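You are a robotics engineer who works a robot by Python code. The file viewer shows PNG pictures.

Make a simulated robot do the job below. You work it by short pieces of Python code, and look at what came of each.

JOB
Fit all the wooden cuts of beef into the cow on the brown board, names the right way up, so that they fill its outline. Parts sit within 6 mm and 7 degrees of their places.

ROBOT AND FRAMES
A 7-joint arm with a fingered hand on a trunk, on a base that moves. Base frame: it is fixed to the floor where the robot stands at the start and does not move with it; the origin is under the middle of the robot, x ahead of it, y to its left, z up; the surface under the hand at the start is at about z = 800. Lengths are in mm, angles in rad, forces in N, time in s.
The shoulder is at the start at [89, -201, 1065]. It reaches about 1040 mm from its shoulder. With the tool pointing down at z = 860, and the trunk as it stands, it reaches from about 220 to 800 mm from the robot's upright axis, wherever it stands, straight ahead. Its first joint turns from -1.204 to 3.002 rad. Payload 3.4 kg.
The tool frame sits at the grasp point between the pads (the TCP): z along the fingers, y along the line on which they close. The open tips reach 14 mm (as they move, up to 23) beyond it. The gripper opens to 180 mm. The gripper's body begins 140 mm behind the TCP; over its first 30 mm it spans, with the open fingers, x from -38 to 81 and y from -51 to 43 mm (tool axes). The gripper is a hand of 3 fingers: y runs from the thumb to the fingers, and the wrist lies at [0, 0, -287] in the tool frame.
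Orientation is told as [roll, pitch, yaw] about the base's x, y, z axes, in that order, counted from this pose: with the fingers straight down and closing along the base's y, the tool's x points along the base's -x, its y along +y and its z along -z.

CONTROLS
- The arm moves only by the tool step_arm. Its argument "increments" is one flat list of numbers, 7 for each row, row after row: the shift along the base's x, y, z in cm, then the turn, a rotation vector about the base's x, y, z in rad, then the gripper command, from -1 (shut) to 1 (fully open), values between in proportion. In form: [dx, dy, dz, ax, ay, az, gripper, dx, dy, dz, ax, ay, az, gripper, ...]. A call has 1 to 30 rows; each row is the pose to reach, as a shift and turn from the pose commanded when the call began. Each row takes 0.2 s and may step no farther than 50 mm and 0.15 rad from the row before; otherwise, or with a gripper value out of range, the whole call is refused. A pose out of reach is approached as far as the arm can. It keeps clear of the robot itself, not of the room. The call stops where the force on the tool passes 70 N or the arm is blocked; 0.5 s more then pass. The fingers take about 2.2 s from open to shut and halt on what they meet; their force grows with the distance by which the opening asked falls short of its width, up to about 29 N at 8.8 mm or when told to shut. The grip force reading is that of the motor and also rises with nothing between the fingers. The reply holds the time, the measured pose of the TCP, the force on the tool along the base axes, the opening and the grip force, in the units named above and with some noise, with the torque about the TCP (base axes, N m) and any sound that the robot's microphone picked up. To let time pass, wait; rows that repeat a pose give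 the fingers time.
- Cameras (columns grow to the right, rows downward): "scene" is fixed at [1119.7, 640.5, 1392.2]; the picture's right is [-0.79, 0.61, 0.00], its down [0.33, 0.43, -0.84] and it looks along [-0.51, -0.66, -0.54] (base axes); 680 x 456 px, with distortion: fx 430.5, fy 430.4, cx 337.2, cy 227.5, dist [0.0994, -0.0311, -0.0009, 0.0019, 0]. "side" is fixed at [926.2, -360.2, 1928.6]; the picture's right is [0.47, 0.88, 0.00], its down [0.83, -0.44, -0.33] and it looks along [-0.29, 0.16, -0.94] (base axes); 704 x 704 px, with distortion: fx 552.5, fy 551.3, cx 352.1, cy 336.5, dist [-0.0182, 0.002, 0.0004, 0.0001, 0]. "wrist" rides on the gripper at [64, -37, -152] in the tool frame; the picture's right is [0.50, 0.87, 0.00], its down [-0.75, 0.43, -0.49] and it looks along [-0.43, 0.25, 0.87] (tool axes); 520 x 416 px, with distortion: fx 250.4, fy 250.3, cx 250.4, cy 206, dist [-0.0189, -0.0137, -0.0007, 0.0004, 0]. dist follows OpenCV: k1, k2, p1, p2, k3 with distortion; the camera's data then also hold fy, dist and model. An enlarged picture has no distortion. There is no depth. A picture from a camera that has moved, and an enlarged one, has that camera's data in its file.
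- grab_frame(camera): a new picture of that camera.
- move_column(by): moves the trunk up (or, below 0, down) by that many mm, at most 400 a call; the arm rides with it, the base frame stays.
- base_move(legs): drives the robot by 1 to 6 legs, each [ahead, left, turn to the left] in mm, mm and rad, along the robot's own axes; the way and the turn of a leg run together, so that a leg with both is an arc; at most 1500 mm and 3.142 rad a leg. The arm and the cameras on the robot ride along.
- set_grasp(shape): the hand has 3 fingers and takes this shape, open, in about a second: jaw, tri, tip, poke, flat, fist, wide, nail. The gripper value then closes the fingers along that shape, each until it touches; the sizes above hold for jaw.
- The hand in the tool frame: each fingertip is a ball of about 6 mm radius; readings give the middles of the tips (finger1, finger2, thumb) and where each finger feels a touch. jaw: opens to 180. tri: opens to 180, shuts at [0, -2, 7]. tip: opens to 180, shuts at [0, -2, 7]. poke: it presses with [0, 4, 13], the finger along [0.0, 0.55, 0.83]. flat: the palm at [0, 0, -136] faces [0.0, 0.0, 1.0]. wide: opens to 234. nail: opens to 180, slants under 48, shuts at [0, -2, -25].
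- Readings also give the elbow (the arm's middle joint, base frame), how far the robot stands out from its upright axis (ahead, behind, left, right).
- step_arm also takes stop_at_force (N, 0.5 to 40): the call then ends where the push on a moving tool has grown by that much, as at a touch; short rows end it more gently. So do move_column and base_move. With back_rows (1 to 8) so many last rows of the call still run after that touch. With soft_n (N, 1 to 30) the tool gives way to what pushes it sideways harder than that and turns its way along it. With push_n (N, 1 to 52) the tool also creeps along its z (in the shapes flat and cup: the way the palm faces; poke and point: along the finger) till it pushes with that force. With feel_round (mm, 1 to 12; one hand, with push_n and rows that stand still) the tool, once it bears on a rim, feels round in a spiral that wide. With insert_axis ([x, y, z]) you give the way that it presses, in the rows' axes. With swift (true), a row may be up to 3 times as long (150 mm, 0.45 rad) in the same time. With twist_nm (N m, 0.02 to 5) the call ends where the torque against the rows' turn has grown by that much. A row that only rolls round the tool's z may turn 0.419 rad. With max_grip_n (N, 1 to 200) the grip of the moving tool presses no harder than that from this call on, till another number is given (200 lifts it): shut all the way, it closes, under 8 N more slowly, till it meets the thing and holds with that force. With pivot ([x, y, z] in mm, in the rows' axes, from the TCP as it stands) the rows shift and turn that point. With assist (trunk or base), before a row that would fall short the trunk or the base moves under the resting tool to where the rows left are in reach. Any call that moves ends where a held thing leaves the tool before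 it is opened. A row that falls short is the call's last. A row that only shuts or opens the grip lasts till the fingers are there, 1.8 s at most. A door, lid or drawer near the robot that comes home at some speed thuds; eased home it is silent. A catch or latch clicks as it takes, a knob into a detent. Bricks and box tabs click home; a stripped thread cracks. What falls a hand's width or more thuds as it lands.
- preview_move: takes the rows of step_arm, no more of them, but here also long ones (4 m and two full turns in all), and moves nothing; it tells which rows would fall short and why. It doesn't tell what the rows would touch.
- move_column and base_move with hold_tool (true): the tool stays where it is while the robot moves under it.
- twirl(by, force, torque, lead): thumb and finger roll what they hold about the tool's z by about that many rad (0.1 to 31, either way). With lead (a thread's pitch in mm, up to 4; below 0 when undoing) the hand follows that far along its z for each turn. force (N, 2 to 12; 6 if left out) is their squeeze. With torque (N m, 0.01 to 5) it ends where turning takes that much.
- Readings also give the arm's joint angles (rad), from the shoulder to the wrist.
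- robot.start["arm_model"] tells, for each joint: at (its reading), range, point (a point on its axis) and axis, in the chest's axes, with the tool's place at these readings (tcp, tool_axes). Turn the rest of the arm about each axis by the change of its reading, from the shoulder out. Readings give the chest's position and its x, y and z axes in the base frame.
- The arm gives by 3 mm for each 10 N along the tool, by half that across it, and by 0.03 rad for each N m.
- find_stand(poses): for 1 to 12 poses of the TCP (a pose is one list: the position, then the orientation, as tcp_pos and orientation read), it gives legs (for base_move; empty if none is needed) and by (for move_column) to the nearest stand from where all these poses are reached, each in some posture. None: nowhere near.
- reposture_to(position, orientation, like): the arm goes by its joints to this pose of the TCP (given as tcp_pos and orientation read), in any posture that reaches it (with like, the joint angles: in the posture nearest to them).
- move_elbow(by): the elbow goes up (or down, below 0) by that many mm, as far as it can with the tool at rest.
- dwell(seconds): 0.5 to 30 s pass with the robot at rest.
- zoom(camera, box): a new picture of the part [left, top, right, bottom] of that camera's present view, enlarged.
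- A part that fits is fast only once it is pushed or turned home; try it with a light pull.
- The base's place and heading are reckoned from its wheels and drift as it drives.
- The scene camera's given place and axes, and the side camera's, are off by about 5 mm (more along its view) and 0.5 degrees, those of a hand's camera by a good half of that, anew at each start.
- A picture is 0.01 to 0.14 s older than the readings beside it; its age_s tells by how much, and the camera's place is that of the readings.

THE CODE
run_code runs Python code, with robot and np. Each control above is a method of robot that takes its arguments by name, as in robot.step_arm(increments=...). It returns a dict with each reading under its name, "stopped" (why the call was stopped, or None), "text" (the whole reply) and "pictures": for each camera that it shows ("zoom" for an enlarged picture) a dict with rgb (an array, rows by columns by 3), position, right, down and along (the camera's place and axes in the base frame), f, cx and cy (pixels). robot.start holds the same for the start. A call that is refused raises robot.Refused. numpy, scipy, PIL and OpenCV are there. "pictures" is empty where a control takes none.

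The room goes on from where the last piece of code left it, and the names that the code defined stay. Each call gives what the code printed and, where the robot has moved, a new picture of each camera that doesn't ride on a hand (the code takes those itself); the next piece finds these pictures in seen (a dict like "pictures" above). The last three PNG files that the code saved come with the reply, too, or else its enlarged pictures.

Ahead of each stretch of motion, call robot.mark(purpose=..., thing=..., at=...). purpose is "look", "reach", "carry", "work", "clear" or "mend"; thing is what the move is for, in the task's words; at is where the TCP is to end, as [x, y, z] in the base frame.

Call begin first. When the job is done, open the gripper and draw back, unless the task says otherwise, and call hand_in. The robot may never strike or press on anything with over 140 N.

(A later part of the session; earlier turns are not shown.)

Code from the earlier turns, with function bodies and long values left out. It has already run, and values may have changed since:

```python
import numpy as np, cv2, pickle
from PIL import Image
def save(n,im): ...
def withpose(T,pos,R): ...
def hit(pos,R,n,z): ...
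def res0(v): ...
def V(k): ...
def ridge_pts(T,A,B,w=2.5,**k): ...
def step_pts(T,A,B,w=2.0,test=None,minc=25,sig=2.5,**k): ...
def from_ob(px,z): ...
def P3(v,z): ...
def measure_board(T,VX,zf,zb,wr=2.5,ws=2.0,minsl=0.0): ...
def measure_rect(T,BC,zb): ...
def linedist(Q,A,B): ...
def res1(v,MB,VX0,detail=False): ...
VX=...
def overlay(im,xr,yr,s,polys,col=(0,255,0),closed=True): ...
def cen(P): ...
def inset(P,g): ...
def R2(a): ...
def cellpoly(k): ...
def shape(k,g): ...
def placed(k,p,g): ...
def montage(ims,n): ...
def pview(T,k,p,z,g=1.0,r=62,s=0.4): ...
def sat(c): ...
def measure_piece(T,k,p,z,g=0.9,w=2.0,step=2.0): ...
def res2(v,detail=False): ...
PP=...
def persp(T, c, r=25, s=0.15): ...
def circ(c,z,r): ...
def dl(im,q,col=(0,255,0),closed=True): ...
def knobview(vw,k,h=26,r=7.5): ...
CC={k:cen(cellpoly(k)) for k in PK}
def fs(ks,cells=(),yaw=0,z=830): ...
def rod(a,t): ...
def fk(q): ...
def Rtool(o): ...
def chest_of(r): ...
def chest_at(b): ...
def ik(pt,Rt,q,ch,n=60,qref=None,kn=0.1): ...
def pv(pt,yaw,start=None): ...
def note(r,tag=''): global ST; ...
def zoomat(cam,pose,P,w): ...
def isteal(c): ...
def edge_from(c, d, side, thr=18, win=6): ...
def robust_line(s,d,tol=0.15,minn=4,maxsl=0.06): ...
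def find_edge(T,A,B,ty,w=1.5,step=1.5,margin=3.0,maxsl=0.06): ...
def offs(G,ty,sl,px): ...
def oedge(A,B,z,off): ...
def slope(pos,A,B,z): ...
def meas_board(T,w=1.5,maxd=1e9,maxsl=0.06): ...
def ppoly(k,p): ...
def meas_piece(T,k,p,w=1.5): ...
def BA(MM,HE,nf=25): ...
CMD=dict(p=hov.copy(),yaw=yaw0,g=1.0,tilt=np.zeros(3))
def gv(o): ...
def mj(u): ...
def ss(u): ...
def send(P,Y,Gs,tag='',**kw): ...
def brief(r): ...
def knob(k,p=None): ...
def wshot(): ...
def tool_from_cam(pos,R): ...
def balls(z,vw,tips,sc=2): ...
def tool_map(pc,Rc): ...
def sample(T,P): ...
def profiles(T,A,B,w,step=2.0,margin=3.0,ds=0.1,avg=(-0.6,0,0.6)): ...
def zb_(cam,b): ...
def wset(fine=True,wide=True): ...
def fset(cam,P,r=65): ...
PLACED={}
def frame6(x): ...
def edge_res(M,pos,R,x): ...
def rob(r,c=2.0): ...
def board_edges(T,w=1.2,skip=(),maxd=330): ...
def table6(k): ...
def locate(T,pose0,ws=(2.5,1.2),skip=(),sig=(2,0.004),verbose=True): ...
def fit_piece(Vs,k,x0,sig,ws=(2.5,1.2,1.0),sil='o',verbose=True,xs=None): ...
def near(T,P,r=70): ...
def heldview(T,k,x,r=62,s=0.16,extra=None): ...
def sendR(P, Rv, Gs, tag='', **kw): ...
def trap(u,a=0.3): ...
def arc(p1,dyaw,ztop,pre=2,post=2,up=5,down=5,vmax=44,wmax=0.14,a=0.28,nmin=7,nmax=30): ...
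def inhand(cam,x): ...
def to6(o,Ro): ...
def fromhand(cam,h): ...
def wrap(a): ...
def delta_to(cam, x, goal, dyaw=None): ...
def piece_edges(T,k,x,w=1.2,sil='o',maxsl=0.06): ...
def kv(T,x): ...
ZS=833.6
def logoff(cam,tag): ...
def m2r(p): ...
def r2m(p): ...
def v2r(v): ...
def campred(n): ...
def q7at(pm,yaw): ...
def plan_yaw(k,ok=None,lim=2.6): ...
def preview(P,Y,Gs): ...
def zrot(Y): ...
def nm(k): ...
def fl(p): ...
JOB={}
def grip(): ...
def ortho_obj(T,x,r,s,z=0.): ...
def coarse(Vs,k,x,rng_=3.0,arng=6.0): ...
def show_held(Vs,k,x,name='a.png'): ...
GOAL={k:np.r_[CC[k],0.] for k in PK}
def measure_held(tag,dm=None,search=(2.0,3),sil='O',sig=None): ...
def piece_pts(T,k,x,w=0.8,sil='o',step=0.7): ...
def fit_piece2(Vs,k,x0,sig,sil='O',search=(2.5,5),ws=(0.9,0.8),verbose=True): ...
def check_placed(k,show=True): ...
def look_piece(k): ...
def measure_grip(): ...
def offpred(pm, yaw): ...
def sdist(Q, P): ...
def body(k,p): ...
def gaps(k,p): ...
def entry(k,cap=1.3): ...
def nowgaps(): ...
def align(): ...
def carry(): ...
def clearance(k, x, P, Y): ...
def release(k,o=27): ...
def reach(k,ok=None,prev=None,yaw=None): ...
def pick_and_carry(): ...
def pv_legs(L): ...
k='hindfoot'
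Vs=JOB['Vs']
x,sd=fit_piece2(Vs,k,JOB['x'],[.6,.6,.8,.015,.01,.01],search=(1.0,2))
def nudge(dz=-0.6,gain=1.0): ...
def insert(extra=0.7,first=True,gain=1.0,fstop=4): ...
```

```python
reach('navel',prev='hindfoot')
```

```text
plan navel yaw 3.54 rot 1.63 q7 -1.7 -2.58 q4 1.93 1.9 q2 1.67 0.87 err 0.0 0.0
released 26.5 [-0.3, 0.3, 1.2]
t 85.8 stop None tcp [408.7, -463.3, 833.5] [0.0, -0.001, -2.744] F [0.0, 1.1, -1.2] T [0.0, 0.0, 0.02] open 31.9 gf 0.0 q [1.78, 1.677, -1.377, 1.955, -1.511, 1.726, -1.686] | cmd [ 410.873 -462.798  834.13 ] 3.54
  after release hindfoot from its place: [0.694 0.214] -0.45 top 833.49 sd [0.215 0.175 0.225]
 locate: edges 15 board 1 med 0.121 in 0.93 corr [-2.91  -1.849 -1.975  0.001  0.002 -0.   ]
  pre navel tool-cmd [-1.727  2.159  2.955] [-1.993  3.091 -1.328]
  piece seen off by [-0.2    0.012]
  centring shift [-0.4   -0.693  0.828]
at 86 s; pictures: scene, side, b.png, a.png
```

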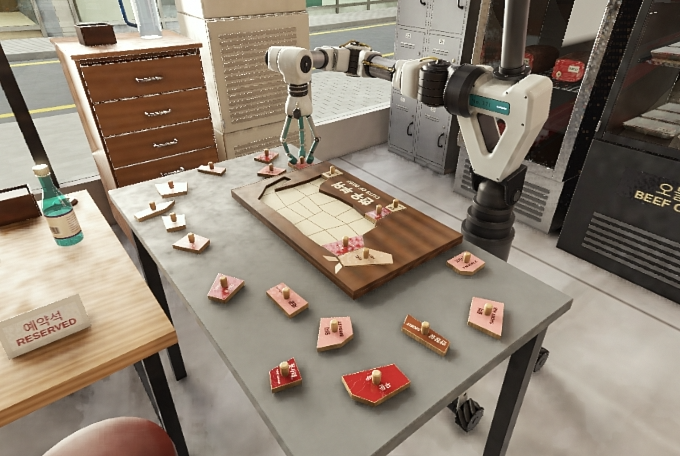

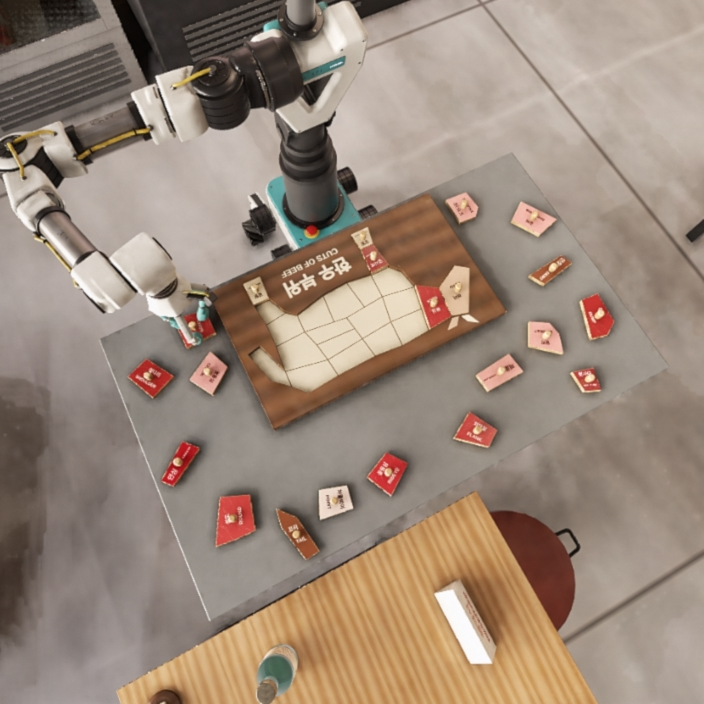

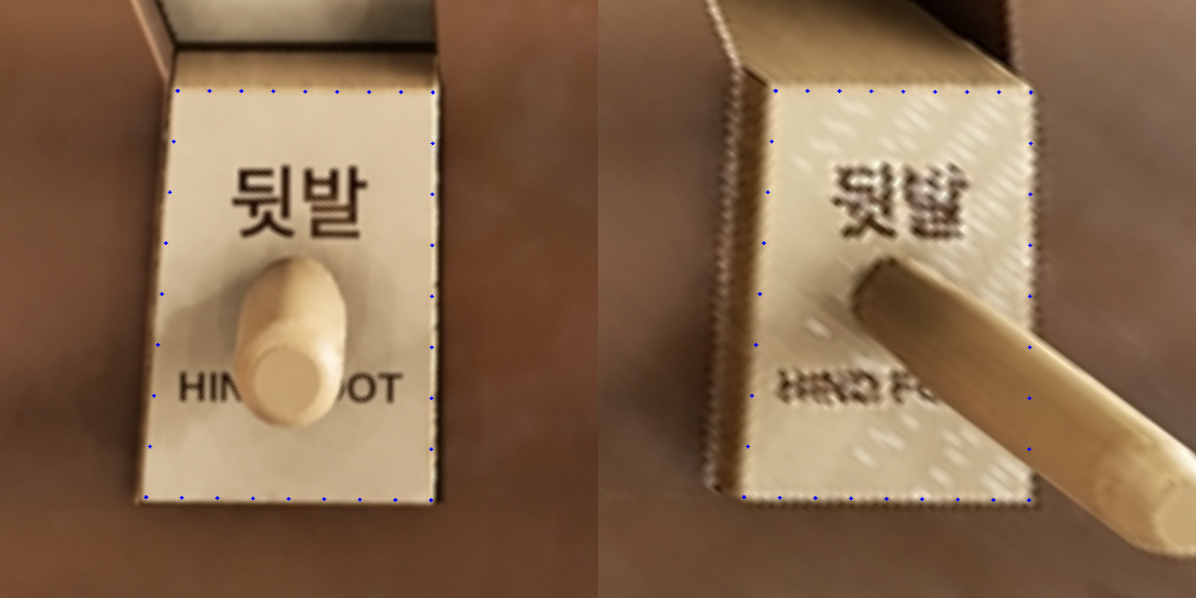

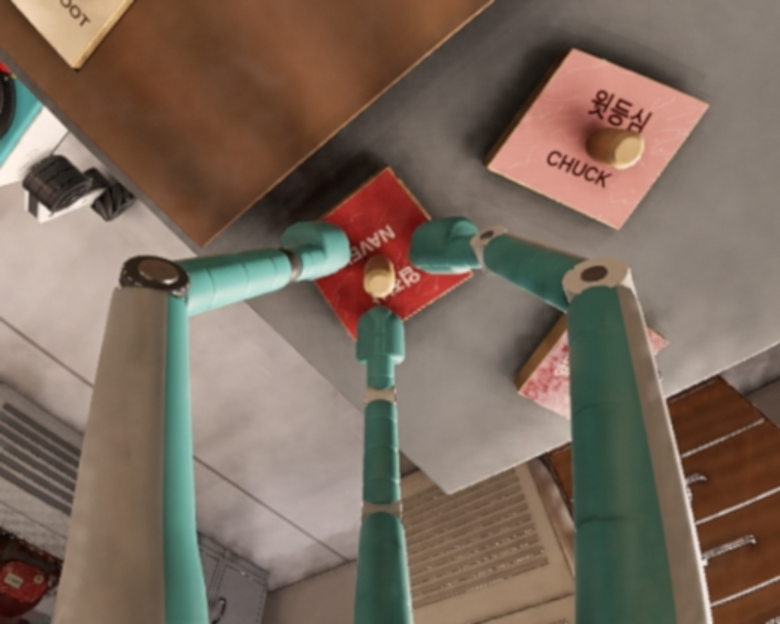

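```python
_entry=entry
def entry(k,cap=2.0):
    e=_entry(k,cap); JOB['e']=e; JOB['room']=min(gaps(k,e).values()); return e
def direct(extra=0.7):
    # one flowing move from the hover: over the entry pose, down, and home
    k=JOB['k']; g=GOAL[k]; x=JOB['x']; p0=CMD['p'].copy(); e=JOB['e']
    d,dy=delta_to(JOB['cam'],x,np.r_[g[:2],ZS-extra,g[2]]); d1,dy1=delta_to(JOB['cam'],x,np.r_[e[:2],x[2],e[2]])
    if nowgaps()>1.2: d1*=0; dy1=0
    dr=v2r(d); d1=v2r(d1); n=8
    uz=trap(np.arange(1,n+1)/n,0.3); u1=ss(uz/0.14); ul=ss((uz-0.45)/0.5)
    P=[p0+np.r_[d1[:2]*c+(dr-d1)[:2]*a,dr[2]*b] for a,b,c in zip(ul,uz,u1)]
    r=sendR(P,zrot([dy1*c+(dy-dy1)*a for a,c in zip(ul,u1)]),[-1]*n,'insert '+k,stop_at_force=4); brief(r); print('  asked',d,round(np.degrees(dy),2))
    measure_held('seated',d,search=(1.8,2),sil=None)
    x=JOB['x']; nowgaps(); JOB['ok']=r['stopped'] is None and abs(x[2]-ZS)<1.3 and max(abs(x[4:]))<0.04
    if JOB['ok']: PLACED[k]=np.r_[x[:2],ZS,x[3],0,0]; print('  SEATED')
    else: print('  NOT SEATED?',r['text'])
GOAL['navel'][:2]+=[-0.3,0]
pick_and_carry()
```

```text
t 87.2 stop None tcp [410.2, -463.0, 833.1] [-0.002, -0.001, -2.744] F [-0.5, -0.3, 0.3] T [-0.01, -0.03, 0.03] open 16.9 gf 14.8 q [1.78, 1.677, -1.375, 1.953, -1.511, 1.728, -1.689] | cmd [ 410.473 -463.491  834.957] 3.54
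  touch [[6.5, 2.9, 4.8], [-5.0, 4.2, 5.0], [-0.4, -6.0, 5.1]]
 locate: edges 11 board 1 med 0.082 in 0.86 corr [0.128 0.252 0.182 0.003 0.002 0.   ]
  grip navel tool-cmd [-1.333  1.98   2.731] [-0.898  0.092 -0.839]
  coarse moved [array([-0.4, -0.5]), array([ 1. , -0.2]), array([-0.4, -0.1])] 6.0
 piece navel [ 408.479 -461.028  817.038] deg [-87.181   0.559   1.066] sd [0.052 0.047 0.122] [0.088 0.226 0.166] bias [-0.016  0.109 -0.041]
    0 O0(43):0.08/0.04 p0(39):-0.02/-0.08 O2(43):-0.00/0.02 p2(40):-0.05/-0.02 p3(77):0.04/-0.04 p4(56):-0.02/0.05
    1 O2(42):0.09/0.11 e4(87):0.36/0.30
    2 O0(60):0.05/0.10 p0(60):-0.19/-0.11 O1(13):0.15/0.15 p1(10):-0.10/-0.11 O2(34):0.22/0.25 p2(31):-0.09/-0.06 p3(60):0.06/-0.04 p4(90):-0.12/-0.06
  piece in tool [-0.413 -0.717 20.651] turned by 6.14
  entry offset [1.696 0.117] -0.0 {'wall': 2.0} | at goal {'wall': 0.3}
t 92.0 stop None tcp [511.1, -153.3, 866.1] [-0.001, 0.002, -1.226] F [0.0, -0.3, 0.0] T [0.02, -0.02, 0.05] open 16.9 gf 15.0 q [1.869, 0.853, -1.388, 1.901, -1.463, 1.772, -2.426] | cmd [ 511.21  -155.779  866.105] 5.0616
 locate: edges 44 board 37 med 0.051 in 0.85 corr [-2.978 -2.364 -2.05   0.001 -0.     0.001]
  hover navel tool-cmd [-2.375  2.267  3.489] [ 2.481  0.55  -4.987]
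  expected [ 508.288 -154.091  848.942] [-0.236 -0.884  0.698]
  coarse moved [array([-0.2,  0.4]), array([-0.2, -0.4]), array([-0.2,  0. ])] 0.5
 piece navel [ 508.273 -154.196  849.051] deg [-0.625 -0.336  0.632] sd [0.032 0.034 0.059] [0.087 0.134 0.136] bias [-0.006 -0.078  0.05 ]
    0 O0(40):-0.11/-0.21 p0(41):0.00/-0.02 O2(45):0.09/0.10 p2(38):0.01/0.02 p3(77):-0.03/-0.13 p4(56):0.04/0.07
    1 e0(60):-0.19/-0.08 e1(34):0.12/0.22 O2(26):0.31/-0.90 O3(39):-0.01/-0.09 e4(64):-0.11/-0.23
    2 p0(60):-0.08/-0.03 p1(34):0.01/0.07 p2(78):-0.00/0.03 O3(21):0.03/-0.10 p3(25):-0.15/-0.96 O4(37):0.03/-0.02 p4(37):0.34/0.25
  ERR [1.773 1.644] deg -0.63 top 849.05
  gaps now {'wall': 1.84}
at 92 s; pictures: scene, side, c.png, a.png
```

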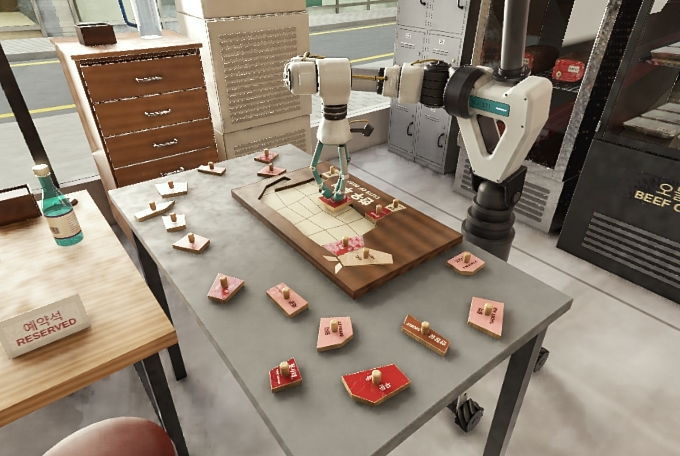

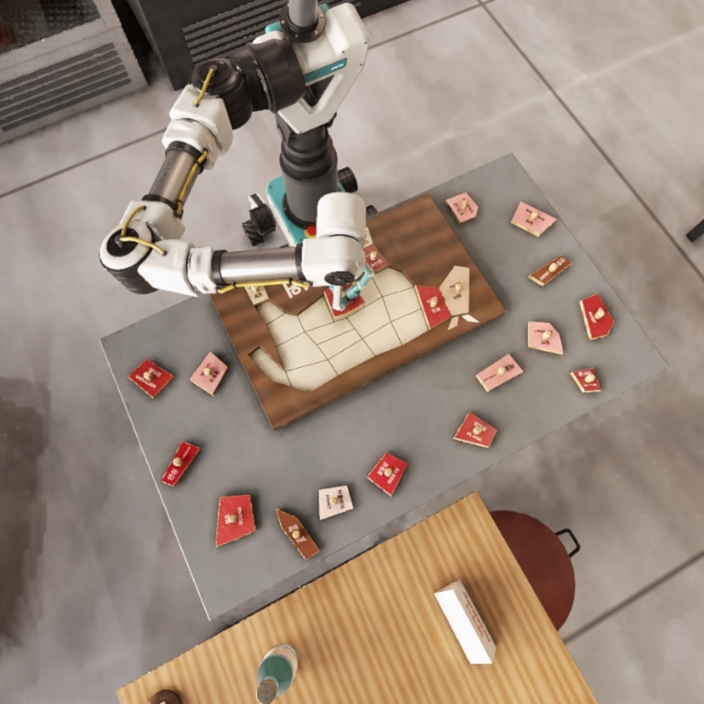

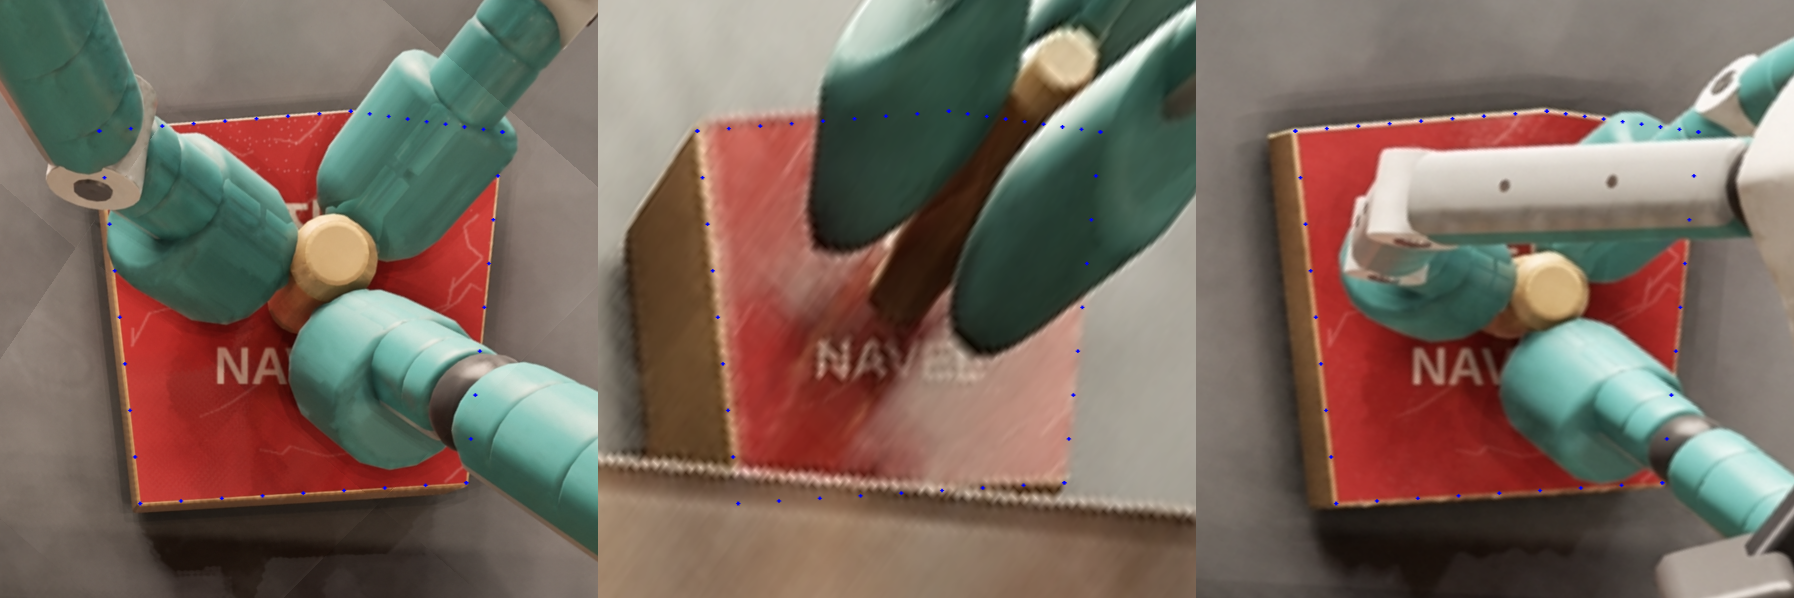

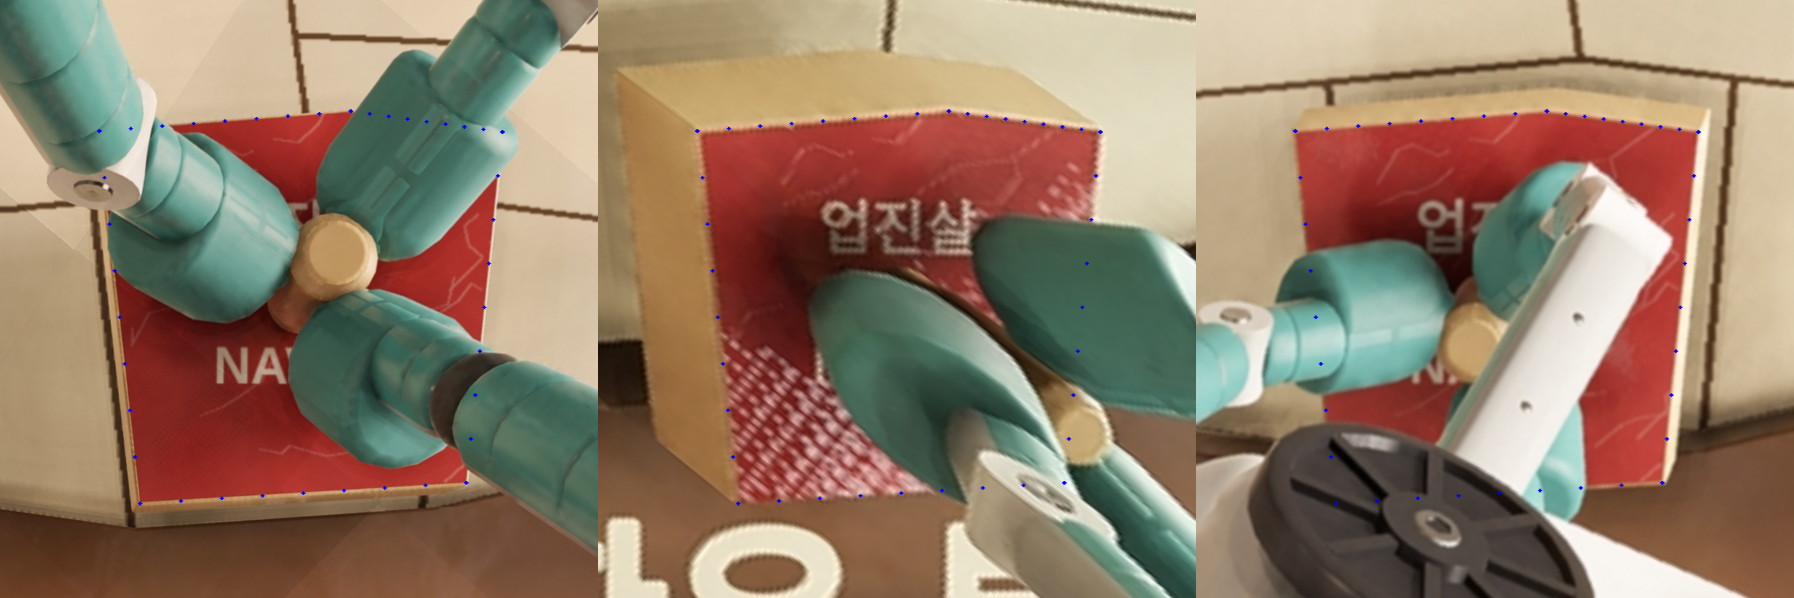

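```python
def measure_grip():
    k=JOB['k']; T=wset(); cam0=JOB['cam']; JOB['Tg']=T
    cam,_=locate(T,(cam0[0]+JOB['dg'],cam0[1]),skip=[k],ws=(2.5,1.8,1.2),sig=(1.5,0.003)); logoff(cam,'grip '+k)
    x0=table6(k); x0[:2]=(tool_map(*cam)[0]+tool_map(*cam)[1]@np.array([-0.2,-1.4,0]))[:2]; x0[2]+=0.4
    Vs=[withpose(T,*cam),fset('scene',x0[:3],r=50),fset('side',x0[:3],r=50)]
    x,sd=fit_piece2(Vs,k,x0,[2,2,.5,.1,.012,.012],search=(3,12))
    JOB.update(camg=cam,xg=x,H=inhand(cam,x),Vg=Vs,sdg=sd); tm,Rm=tool_map(*cam); print('  piece in tool',Rm.T@(x[:3]-tm),'turned by',round(np.degrees(wrap(x[3]-PP[k][2])),2))
    show_held(Vs,k,x)
direct(); save('c.png',np.array(Image.open('a.png')))
if JOB['ok'] and np.linalg.norm(JOB['x'][:2]-GOAL['navel'][:2])<0.9: reach('chuck',prev='navel')
```

```text
gaps now {'wall': 1.84}
t 93.9 stop None tcp [508.6, -157.8, 848.2] [0.001, 0.004, -1.208] F [-0.6, -0.4, 2.0] T [0.02, -0.01, 0.01] open 16.6 gf 15.9 q [1.843, 0.869, -1.395, 1.916, -1.485, 1.751, -2.449] | cmd [ 509.429 -157.416  849.954] 5.0725
  asked [ -1.781  -1.637 -16.151] 0.63
 locate: edges 40 board 34 med 0.058 in 0.9 corr [-2.508  1.363 -0.006  0.002  0.01  -0.014]
  seated navel tool-cmd [-2.412  0.884  4.039] [4.624 1.073 1.278]
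  expected [ 506.457 -157.181  833.449] [ 0.36  -0.224  0.654]
  coarse moved [array([0.6, 0. ]), array([ 0.8, -0.4]), array([-0.,  0.])] -0.5
 piece navel [ 506.665 -157.15   833.625] deg [0.352 0.04  0.082] sd [0.035 0.038 0.065] [0.092 0.14  0.15 ] bias [-0.007 -0.063  0.019]
    0 p0(42):-0.08/-0.07 p2(40):0.04/0.04 p3(77):-0.00/-0.08 p4(54):0.04/0.08
    1 e0(60):-0.17/-0.11 e1(34):0.03/0.13 e2(21):0.04/0.47 e3(44):-0.05/-0.09 e4(54):-0.19/-0.10
    2 p0(60):-0.06/-0.03 p1(34):0.02/0.09 p2(77):0.03/0.06 p3(20):-0.23/-0.27 p4(32):0.23/0.02
  ERR [ 0.242 -1.258] deg 0.35 top 833.63
  gaps now {'wall': 0.27}
  SEATED
at 94 s; pictures: scene, side, a.png, c.png
```

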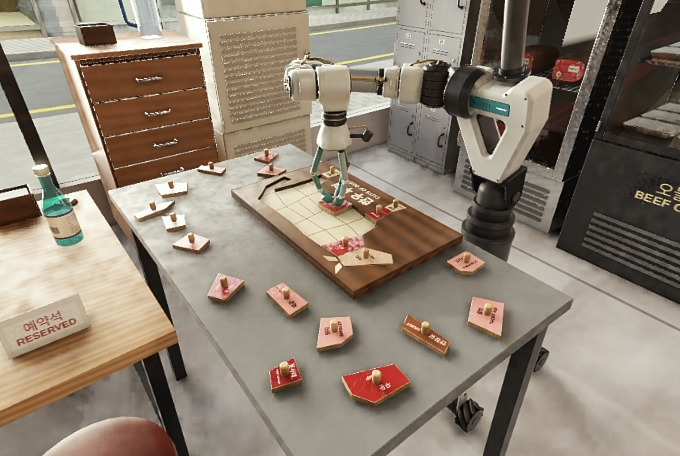

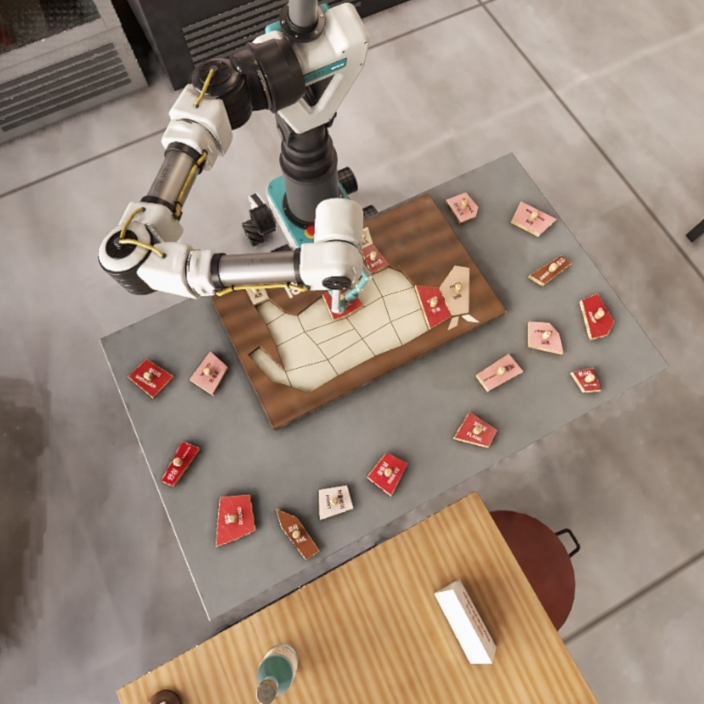

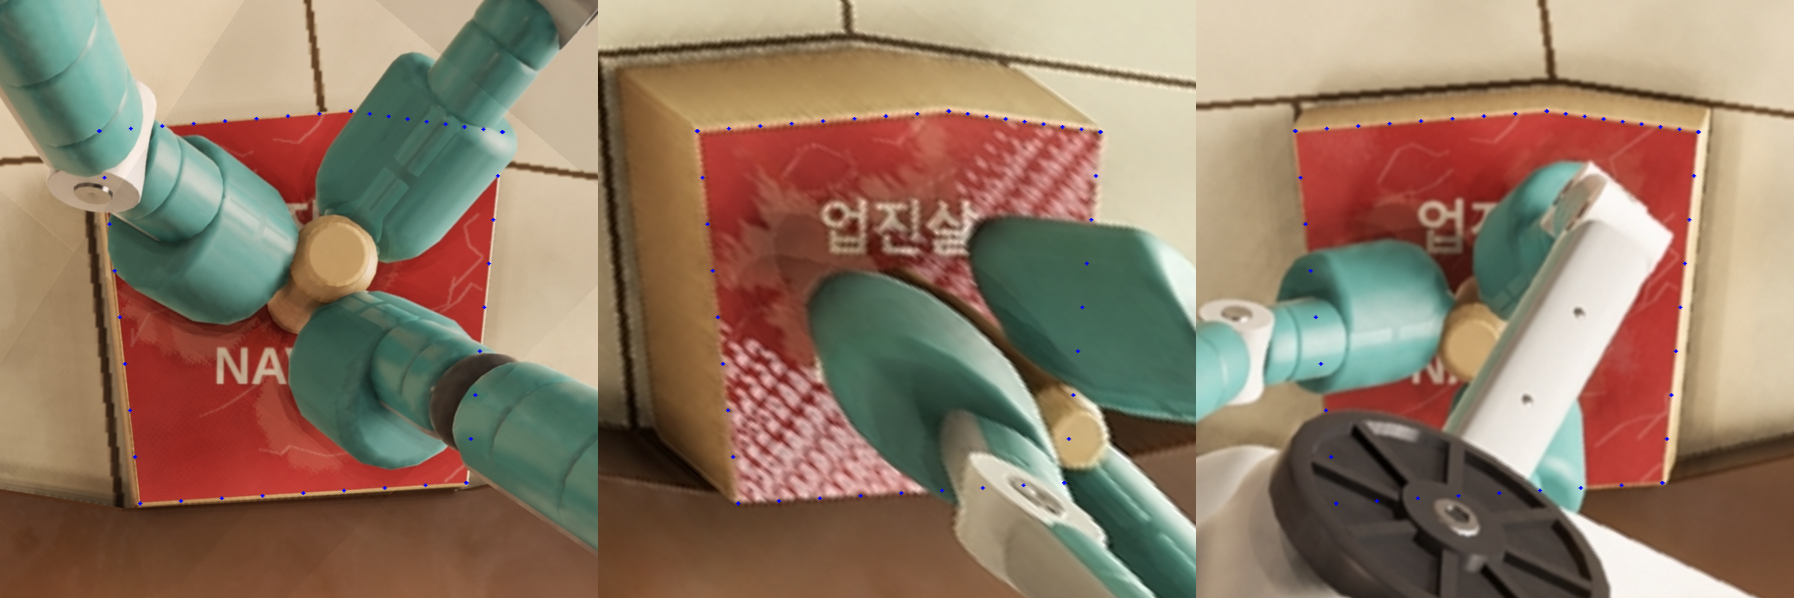

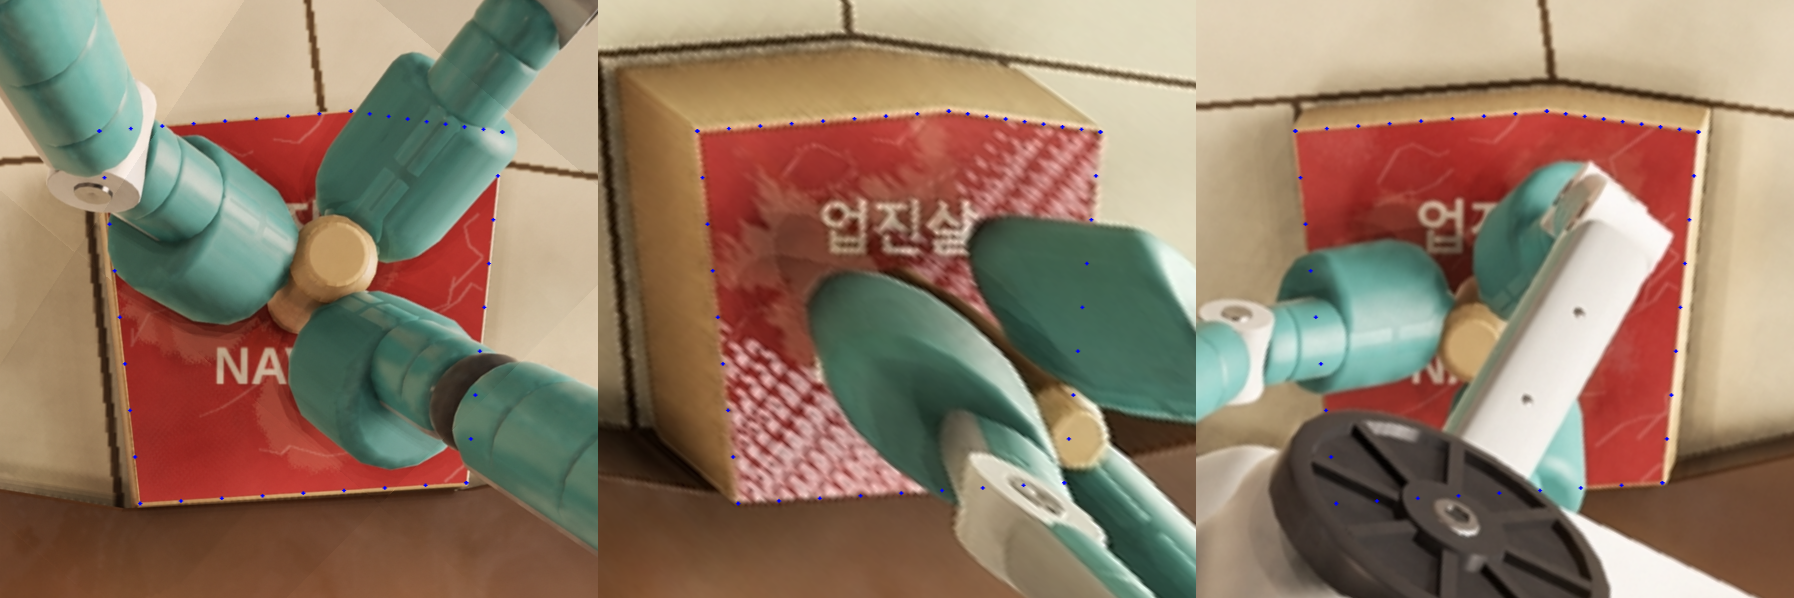

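```python
def slide(goal=None,gain=1.1):
    k=JOB['k']; g=GOAL[k] if goal is None else goal; x=JOB['x']; p0=CMD['p'].copy()
    d,dy=delta_to(JOB['cam'],x,np.r_[g[:2],x[2],g[2]]); d[2]=0.2 if ST['contact_force'][2]>1 else 0; d[:2]*=gain
    if abs(dy)<0.008: dy=0
    dr=v2r(d); robot.mark(purpose='work',thing=nm(k),at=fl(p0+dr))
    r=sendR([p0+dr*a for a in (0.4,0.85,1)],zrot([dy*a for a in (0.4,0.85,1)]),[-1]*3,'slide '+k); brief(r); print('  asked',d,round(np.degrees(dy),2))
    measure_held('seated2',d,search=(1.5,1.5),sil=None); x=JOB['x']; nowgaps(); PLACED[k]=np.r_[x[:2],ZS,x[3],0,0]
slide()
if np.linalg.norm(JOB['x'][:2]-GOAL['navel'][:2])<0.9: reach('chuck',prev='navel')
```

```text
t 94.6 stop None tcp [509.5, -155.9, 849.1] [0.001, 0.004, -1.208] F [-0.6, -1.6, 1.5] T [-0.01, 0.02, -0.02] open 16.4 gf 15.1 q [1.843, 0.866, -1.395, 1.915, -1.485, 1.751, -2.447] | cmd [ 509.167 -156.034  850.154] 5.0725
  asked [-0.262  1.381  0.2  ] 0.0
 locate: edges 39 board 33 med 0.063 in 0.9 corr [ 0.097  0.63   0.643  0.    -0.001 -0.001]
  seated2 navel tool-cmd [-1.77   0.33   3.778] [4.045 1.688 1.383]
  expected [ 507.032 -156.335  833.565] [0.358 0.006 0.117]
  coarse moved [array([ 0.1, -0.3]), array([-0.3, -0.3]), array([-0.3, -0.3])] 0.0
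 piece navel [ 506.855 -156.464  833.642] deg [0.555 0.039 0.023] sd [0.035 0.038 0.064] [0.093 0.141 0.154] bias [-0.019 -0.028  0.034]
    0 p0(42):-0.10/-0.09 p2(38):0.04/0.06 p3(77):-0.00/-0.07 p4(48):0.03/0.08
    1 e0(60):-0.12/-0.07 e1(34):0.06/0.16 e2(21):0.34/0.08 e3(43):-0.01/-0.08 e4(55):-0.22/-0.11
    2 p0(60):-0.06/-0.02 p1(34):0.02/0.10 p2(78):0.00/0.05 p3(22):-0.31/-0.13 p4(32):0.21/0.04
  ERR [ 0.44  -0.572] deg 0.55 top 833.64
  gaps now {'wall': 0.4}
plan chuck yaw 4.36 rot -0.59 q7 -2.58 -1.28 q4 1.62 1.43 q2 1.42 0.5 err 0.0 0.0
released 26.4 [0.5, -0.6, -0.2]
t 99.8 stop None tcp [519.0, -475.5, 834.8] [0.001, 0.0, -1.923] F [-0.1, 0.7, -0.3] T [-0.02, 0.0, -0.02] open 32.0 gf 0.1 q [1.738, 1.414, -1.337, 1.628, -1.58, 1.738, -2.576] | cmd [ 519.112 -475.116  834.508] 4.36
  after release navel from its place: [ 0.056 -0.242] 0.62 top 833.43 sd [0.074 0.064 0.087]
 locate: edges 9 board 1 med 0.068 in 1.0 corr [-3.551 -3.009 -1.569  0.     0.001  0.   ]
  pre chuck tool-cmd [-1.688  2.425  3.065] [-0.618 -2.206 -0.547]
  piece seen off by [-0.166 -0.112]
  centring shift [-0.702  0.056  0.339]
at 100 s; pictures: scene, side, b.png, a.png
```

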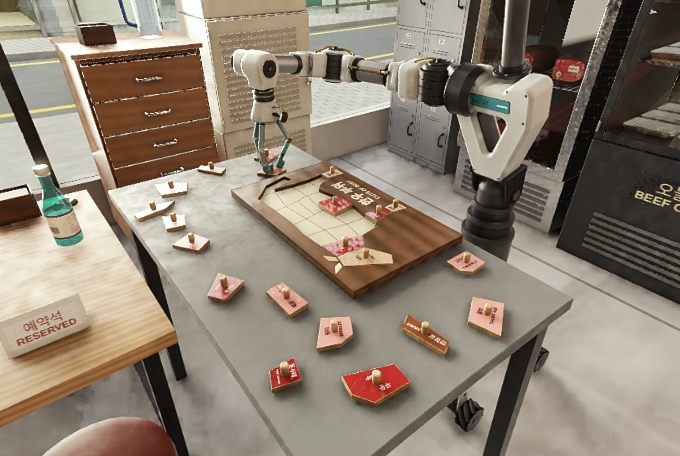

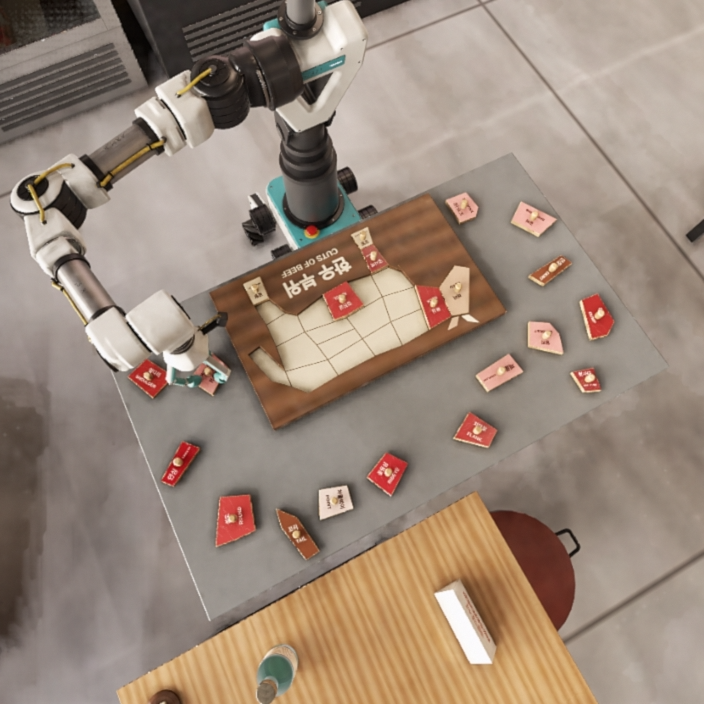

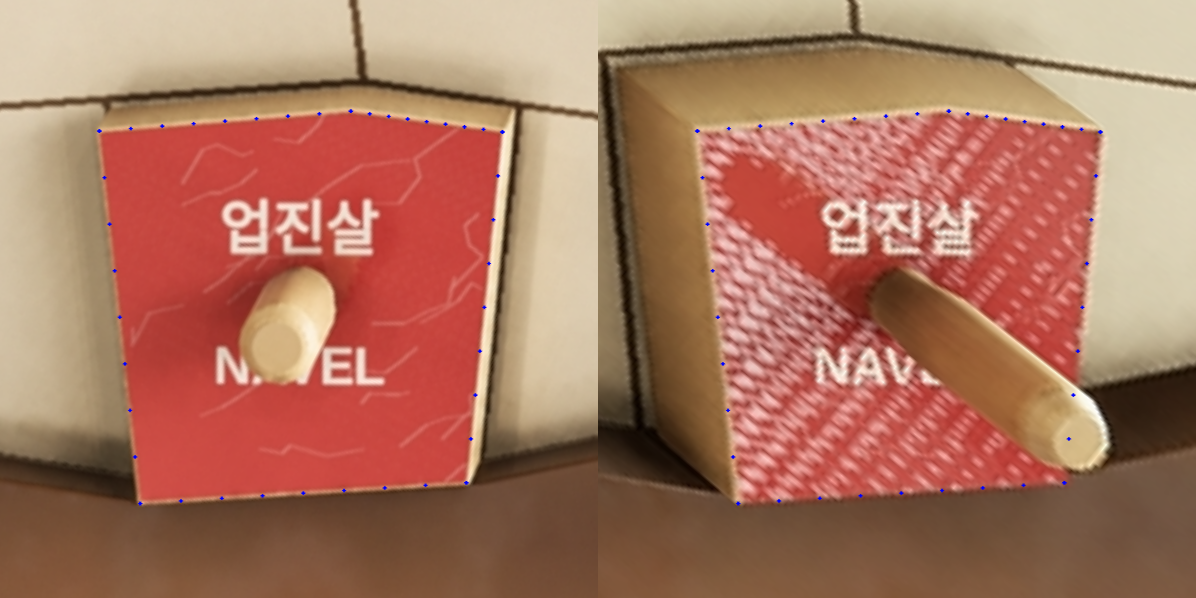

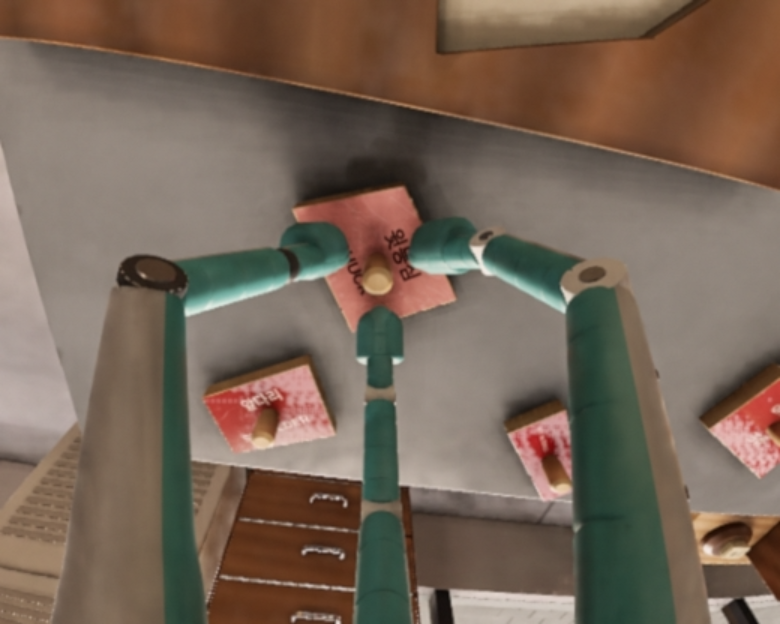

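```python
def packed(k,dirn,mg=0.2,lim=1.3):
    from scipy.optimize import minimize
    g=np.r_[CC[k],0.]; dirn=np.array(dirn,float)
    def c(v):
        gs=np.array(list(gaps(k,g+[v[0],v[1],v[2]/50]).values())); return -dirn@v[:2]+0.5/lim*(v[0]**2+v[1]**2)+0.6*v[2]**2+10*np.clip(mg-gs,0,None).sum()
    r=min((minimize(c,s,method='Nelder-Mead',options=dict(xatol=0.02,fatol=0.003,initial_simplex=np.array(s)+np.vstack([np.zeros(3),0.4*np.eye(3)]))) for s in ([0,0,0],[-.4,-.4,-.2])),key=lambda r:r.fun)
    GOAL[k]=g+[r.x[0],r.x[1],r.x[2]/50]; print('goal',k,r.x[:2],round(np.degrees(r.x[2]/50),2))
def direct(extra=0.6,drift=(0,0)):
    k=JOB['k']; g=GOAL[k]; x=JOB['x']; p0=CMD['p'].copy(); e=JOB['e']
    d,dy=delta_to(JOB['cam'],x,np.r_[g[:2],ZS-extra,g[2]]); d1,dy1=delta_to(JOB['cam'],x,np.r_[e[:2],x[2],e[2]])
    if nowgaps()>1.3: d1*=0; dy1=0
    dr=v2r(d-np.r_[drift,0]); d1=v2r(d1); n=8
    uz=trap(np.arange(1,n+1)/n,0.3); u1=ss(uz/0.14); ul=ss((uz-0.45)/0.5)
    P=[p0+np.r_[d1[:2]*c+(dr-d1)[:2]*a,dr[2]*b] for a,b,c in zip(ul,uz,u1)]
    r=sendR(P,zrot([dy1*c+(dy-dy1)*a for a,c in zip(ul,u1)]),[-1]*n,'insert '+k,stop_at_force=4.5); brief(r); print('  asked',d,round(np.degrees(dy),2))
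    measure_held('seated',d,search=(1.8,2),sil=None)
    x=JOB['x']; nowgaps(); JOB['ok']=r['stopped'] is None and abs(x[2]-ZS)<1.3 and max(abs(x[4:]))<0.04
    if JOB['ok']: PLACED[k]=np.r_[x[:2],ZS,x[3],0,0]; print('  SEATED')
    else: print('  NOT SEATED?',r['text'])
packed('chuck',(1,1))
pick_and_carry()
```

```text
goal chuck [0.33 1.2 ] 0.0
t 101.6 stop None tcp [519.2, -475.3, 834.6] [0.001, 0.0, -1.923] F [-0.5, -0.7, -0.2] T [-0.03, 0.02, 0.0] open 17.4 gf 11.0 q [1.738, 1.414, -1.337, 1.628, -1.578, 1.737, -2.576] | cmd [ 519.112 -475.116  834.508] 4.36
  touch [[6.2, 1.3, 5.1], [-4.7, 3.1, 4.6], [0.9, -8.9, 6.2]]
 locate: edges 8 board 1 med 0.062 in 1.0 corr [ 0.123 -0.259  0.183  0.001 -0.    -0.001]
  grip chuck tool-cmd [-1.621  2.669  2.733] [-0.076 -1.705  0.058]
  coarse moved [array([-0.9,  0.3]), array([-0.5,  0.4]), array([-0.9,  0.6])] -0.5
 piece chuck [ 515.309 -471.652  817.21 ] deg [33.609 -0.377 -0.01 ] sd [0.064 0.085 0.163] [0.108 0.278 0.266] bias [-0.012  0.075 -0.073]
    0 p0(33):-0.04/0.09 O1(40):-0.06/-0.04 O2(60):0.04/0.00 p3(56):0.22/-0.13
    1 O1(47):0.49/0.22 e3(67):0.06/-0.25
    2 e0(48):0.19/0.32 O2(28):0.01/-0.04 O3(70):-0.06/-0.06
  piece in tool [-0.017 -2.355 20.027] turned by -0.31
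  entry offset [-1.721 -1.431] -0.0 {'wall': 2.0, 'neck': 2.0} | at goal {'wall': 0.2, 'neck': 0.22}
t 106.0 stop None tcp [624.5, -57.3, 866.2] [-0.001, 0.002, -2.512] F [0.3, 1.1, -0.8] T [0.01, 0.04, -0.02] open 16.4 gf 10.8 q [1.873, 0.497, -1.433, 1.433, -1.539, 1.745, -1.258] | cmd [625.425 -55.711 866.091] 3.7734
 locate: edges 30 board 21 med 0.056 in 0.88 corr [-3.253  0.47   0.416  0.     0.    -0.   ]
  hover chuck tool-cmd [-3.383 -0.724  3.379] [ 1.78  -0.161 -1.557]
  expected [620.643 -54.507 849.446] [-0.091 -0.16   0.27 ]
  coarse moved [array([-0.2,  0.8]), array([-0. ,  1.4]), array([-0.4,  0.8])] 1.0
 piece chuck [620.182 -53.979 848.893] deg [ 0.881 -0.692  0.803] sd [0.06  0.075 0.123] [0.115 0.226 0.275] bias [-0.032 -0.026 -0.013]
    0 p0(45):-0.16/0.01 O1(36):-0.05/0.04 O2(59):0.04/0.01 p3(70):0.07/-0.07
    1 e0(76):0.52/0.37 O1(19):-0.07/0.20 O2(45):-0.13/-0.11 e3(44):-0.00/-0.34
    2 e0(34):0.17/0.17 e1(70):-0.39/-0.12
  ERR [-3.454 -1.359] deg 0.88 top 848.89
  gaps now {'wall': 3.2, 'neck': 2.07}
at 106 s; pictures: scene, side, c.png, a.png
```

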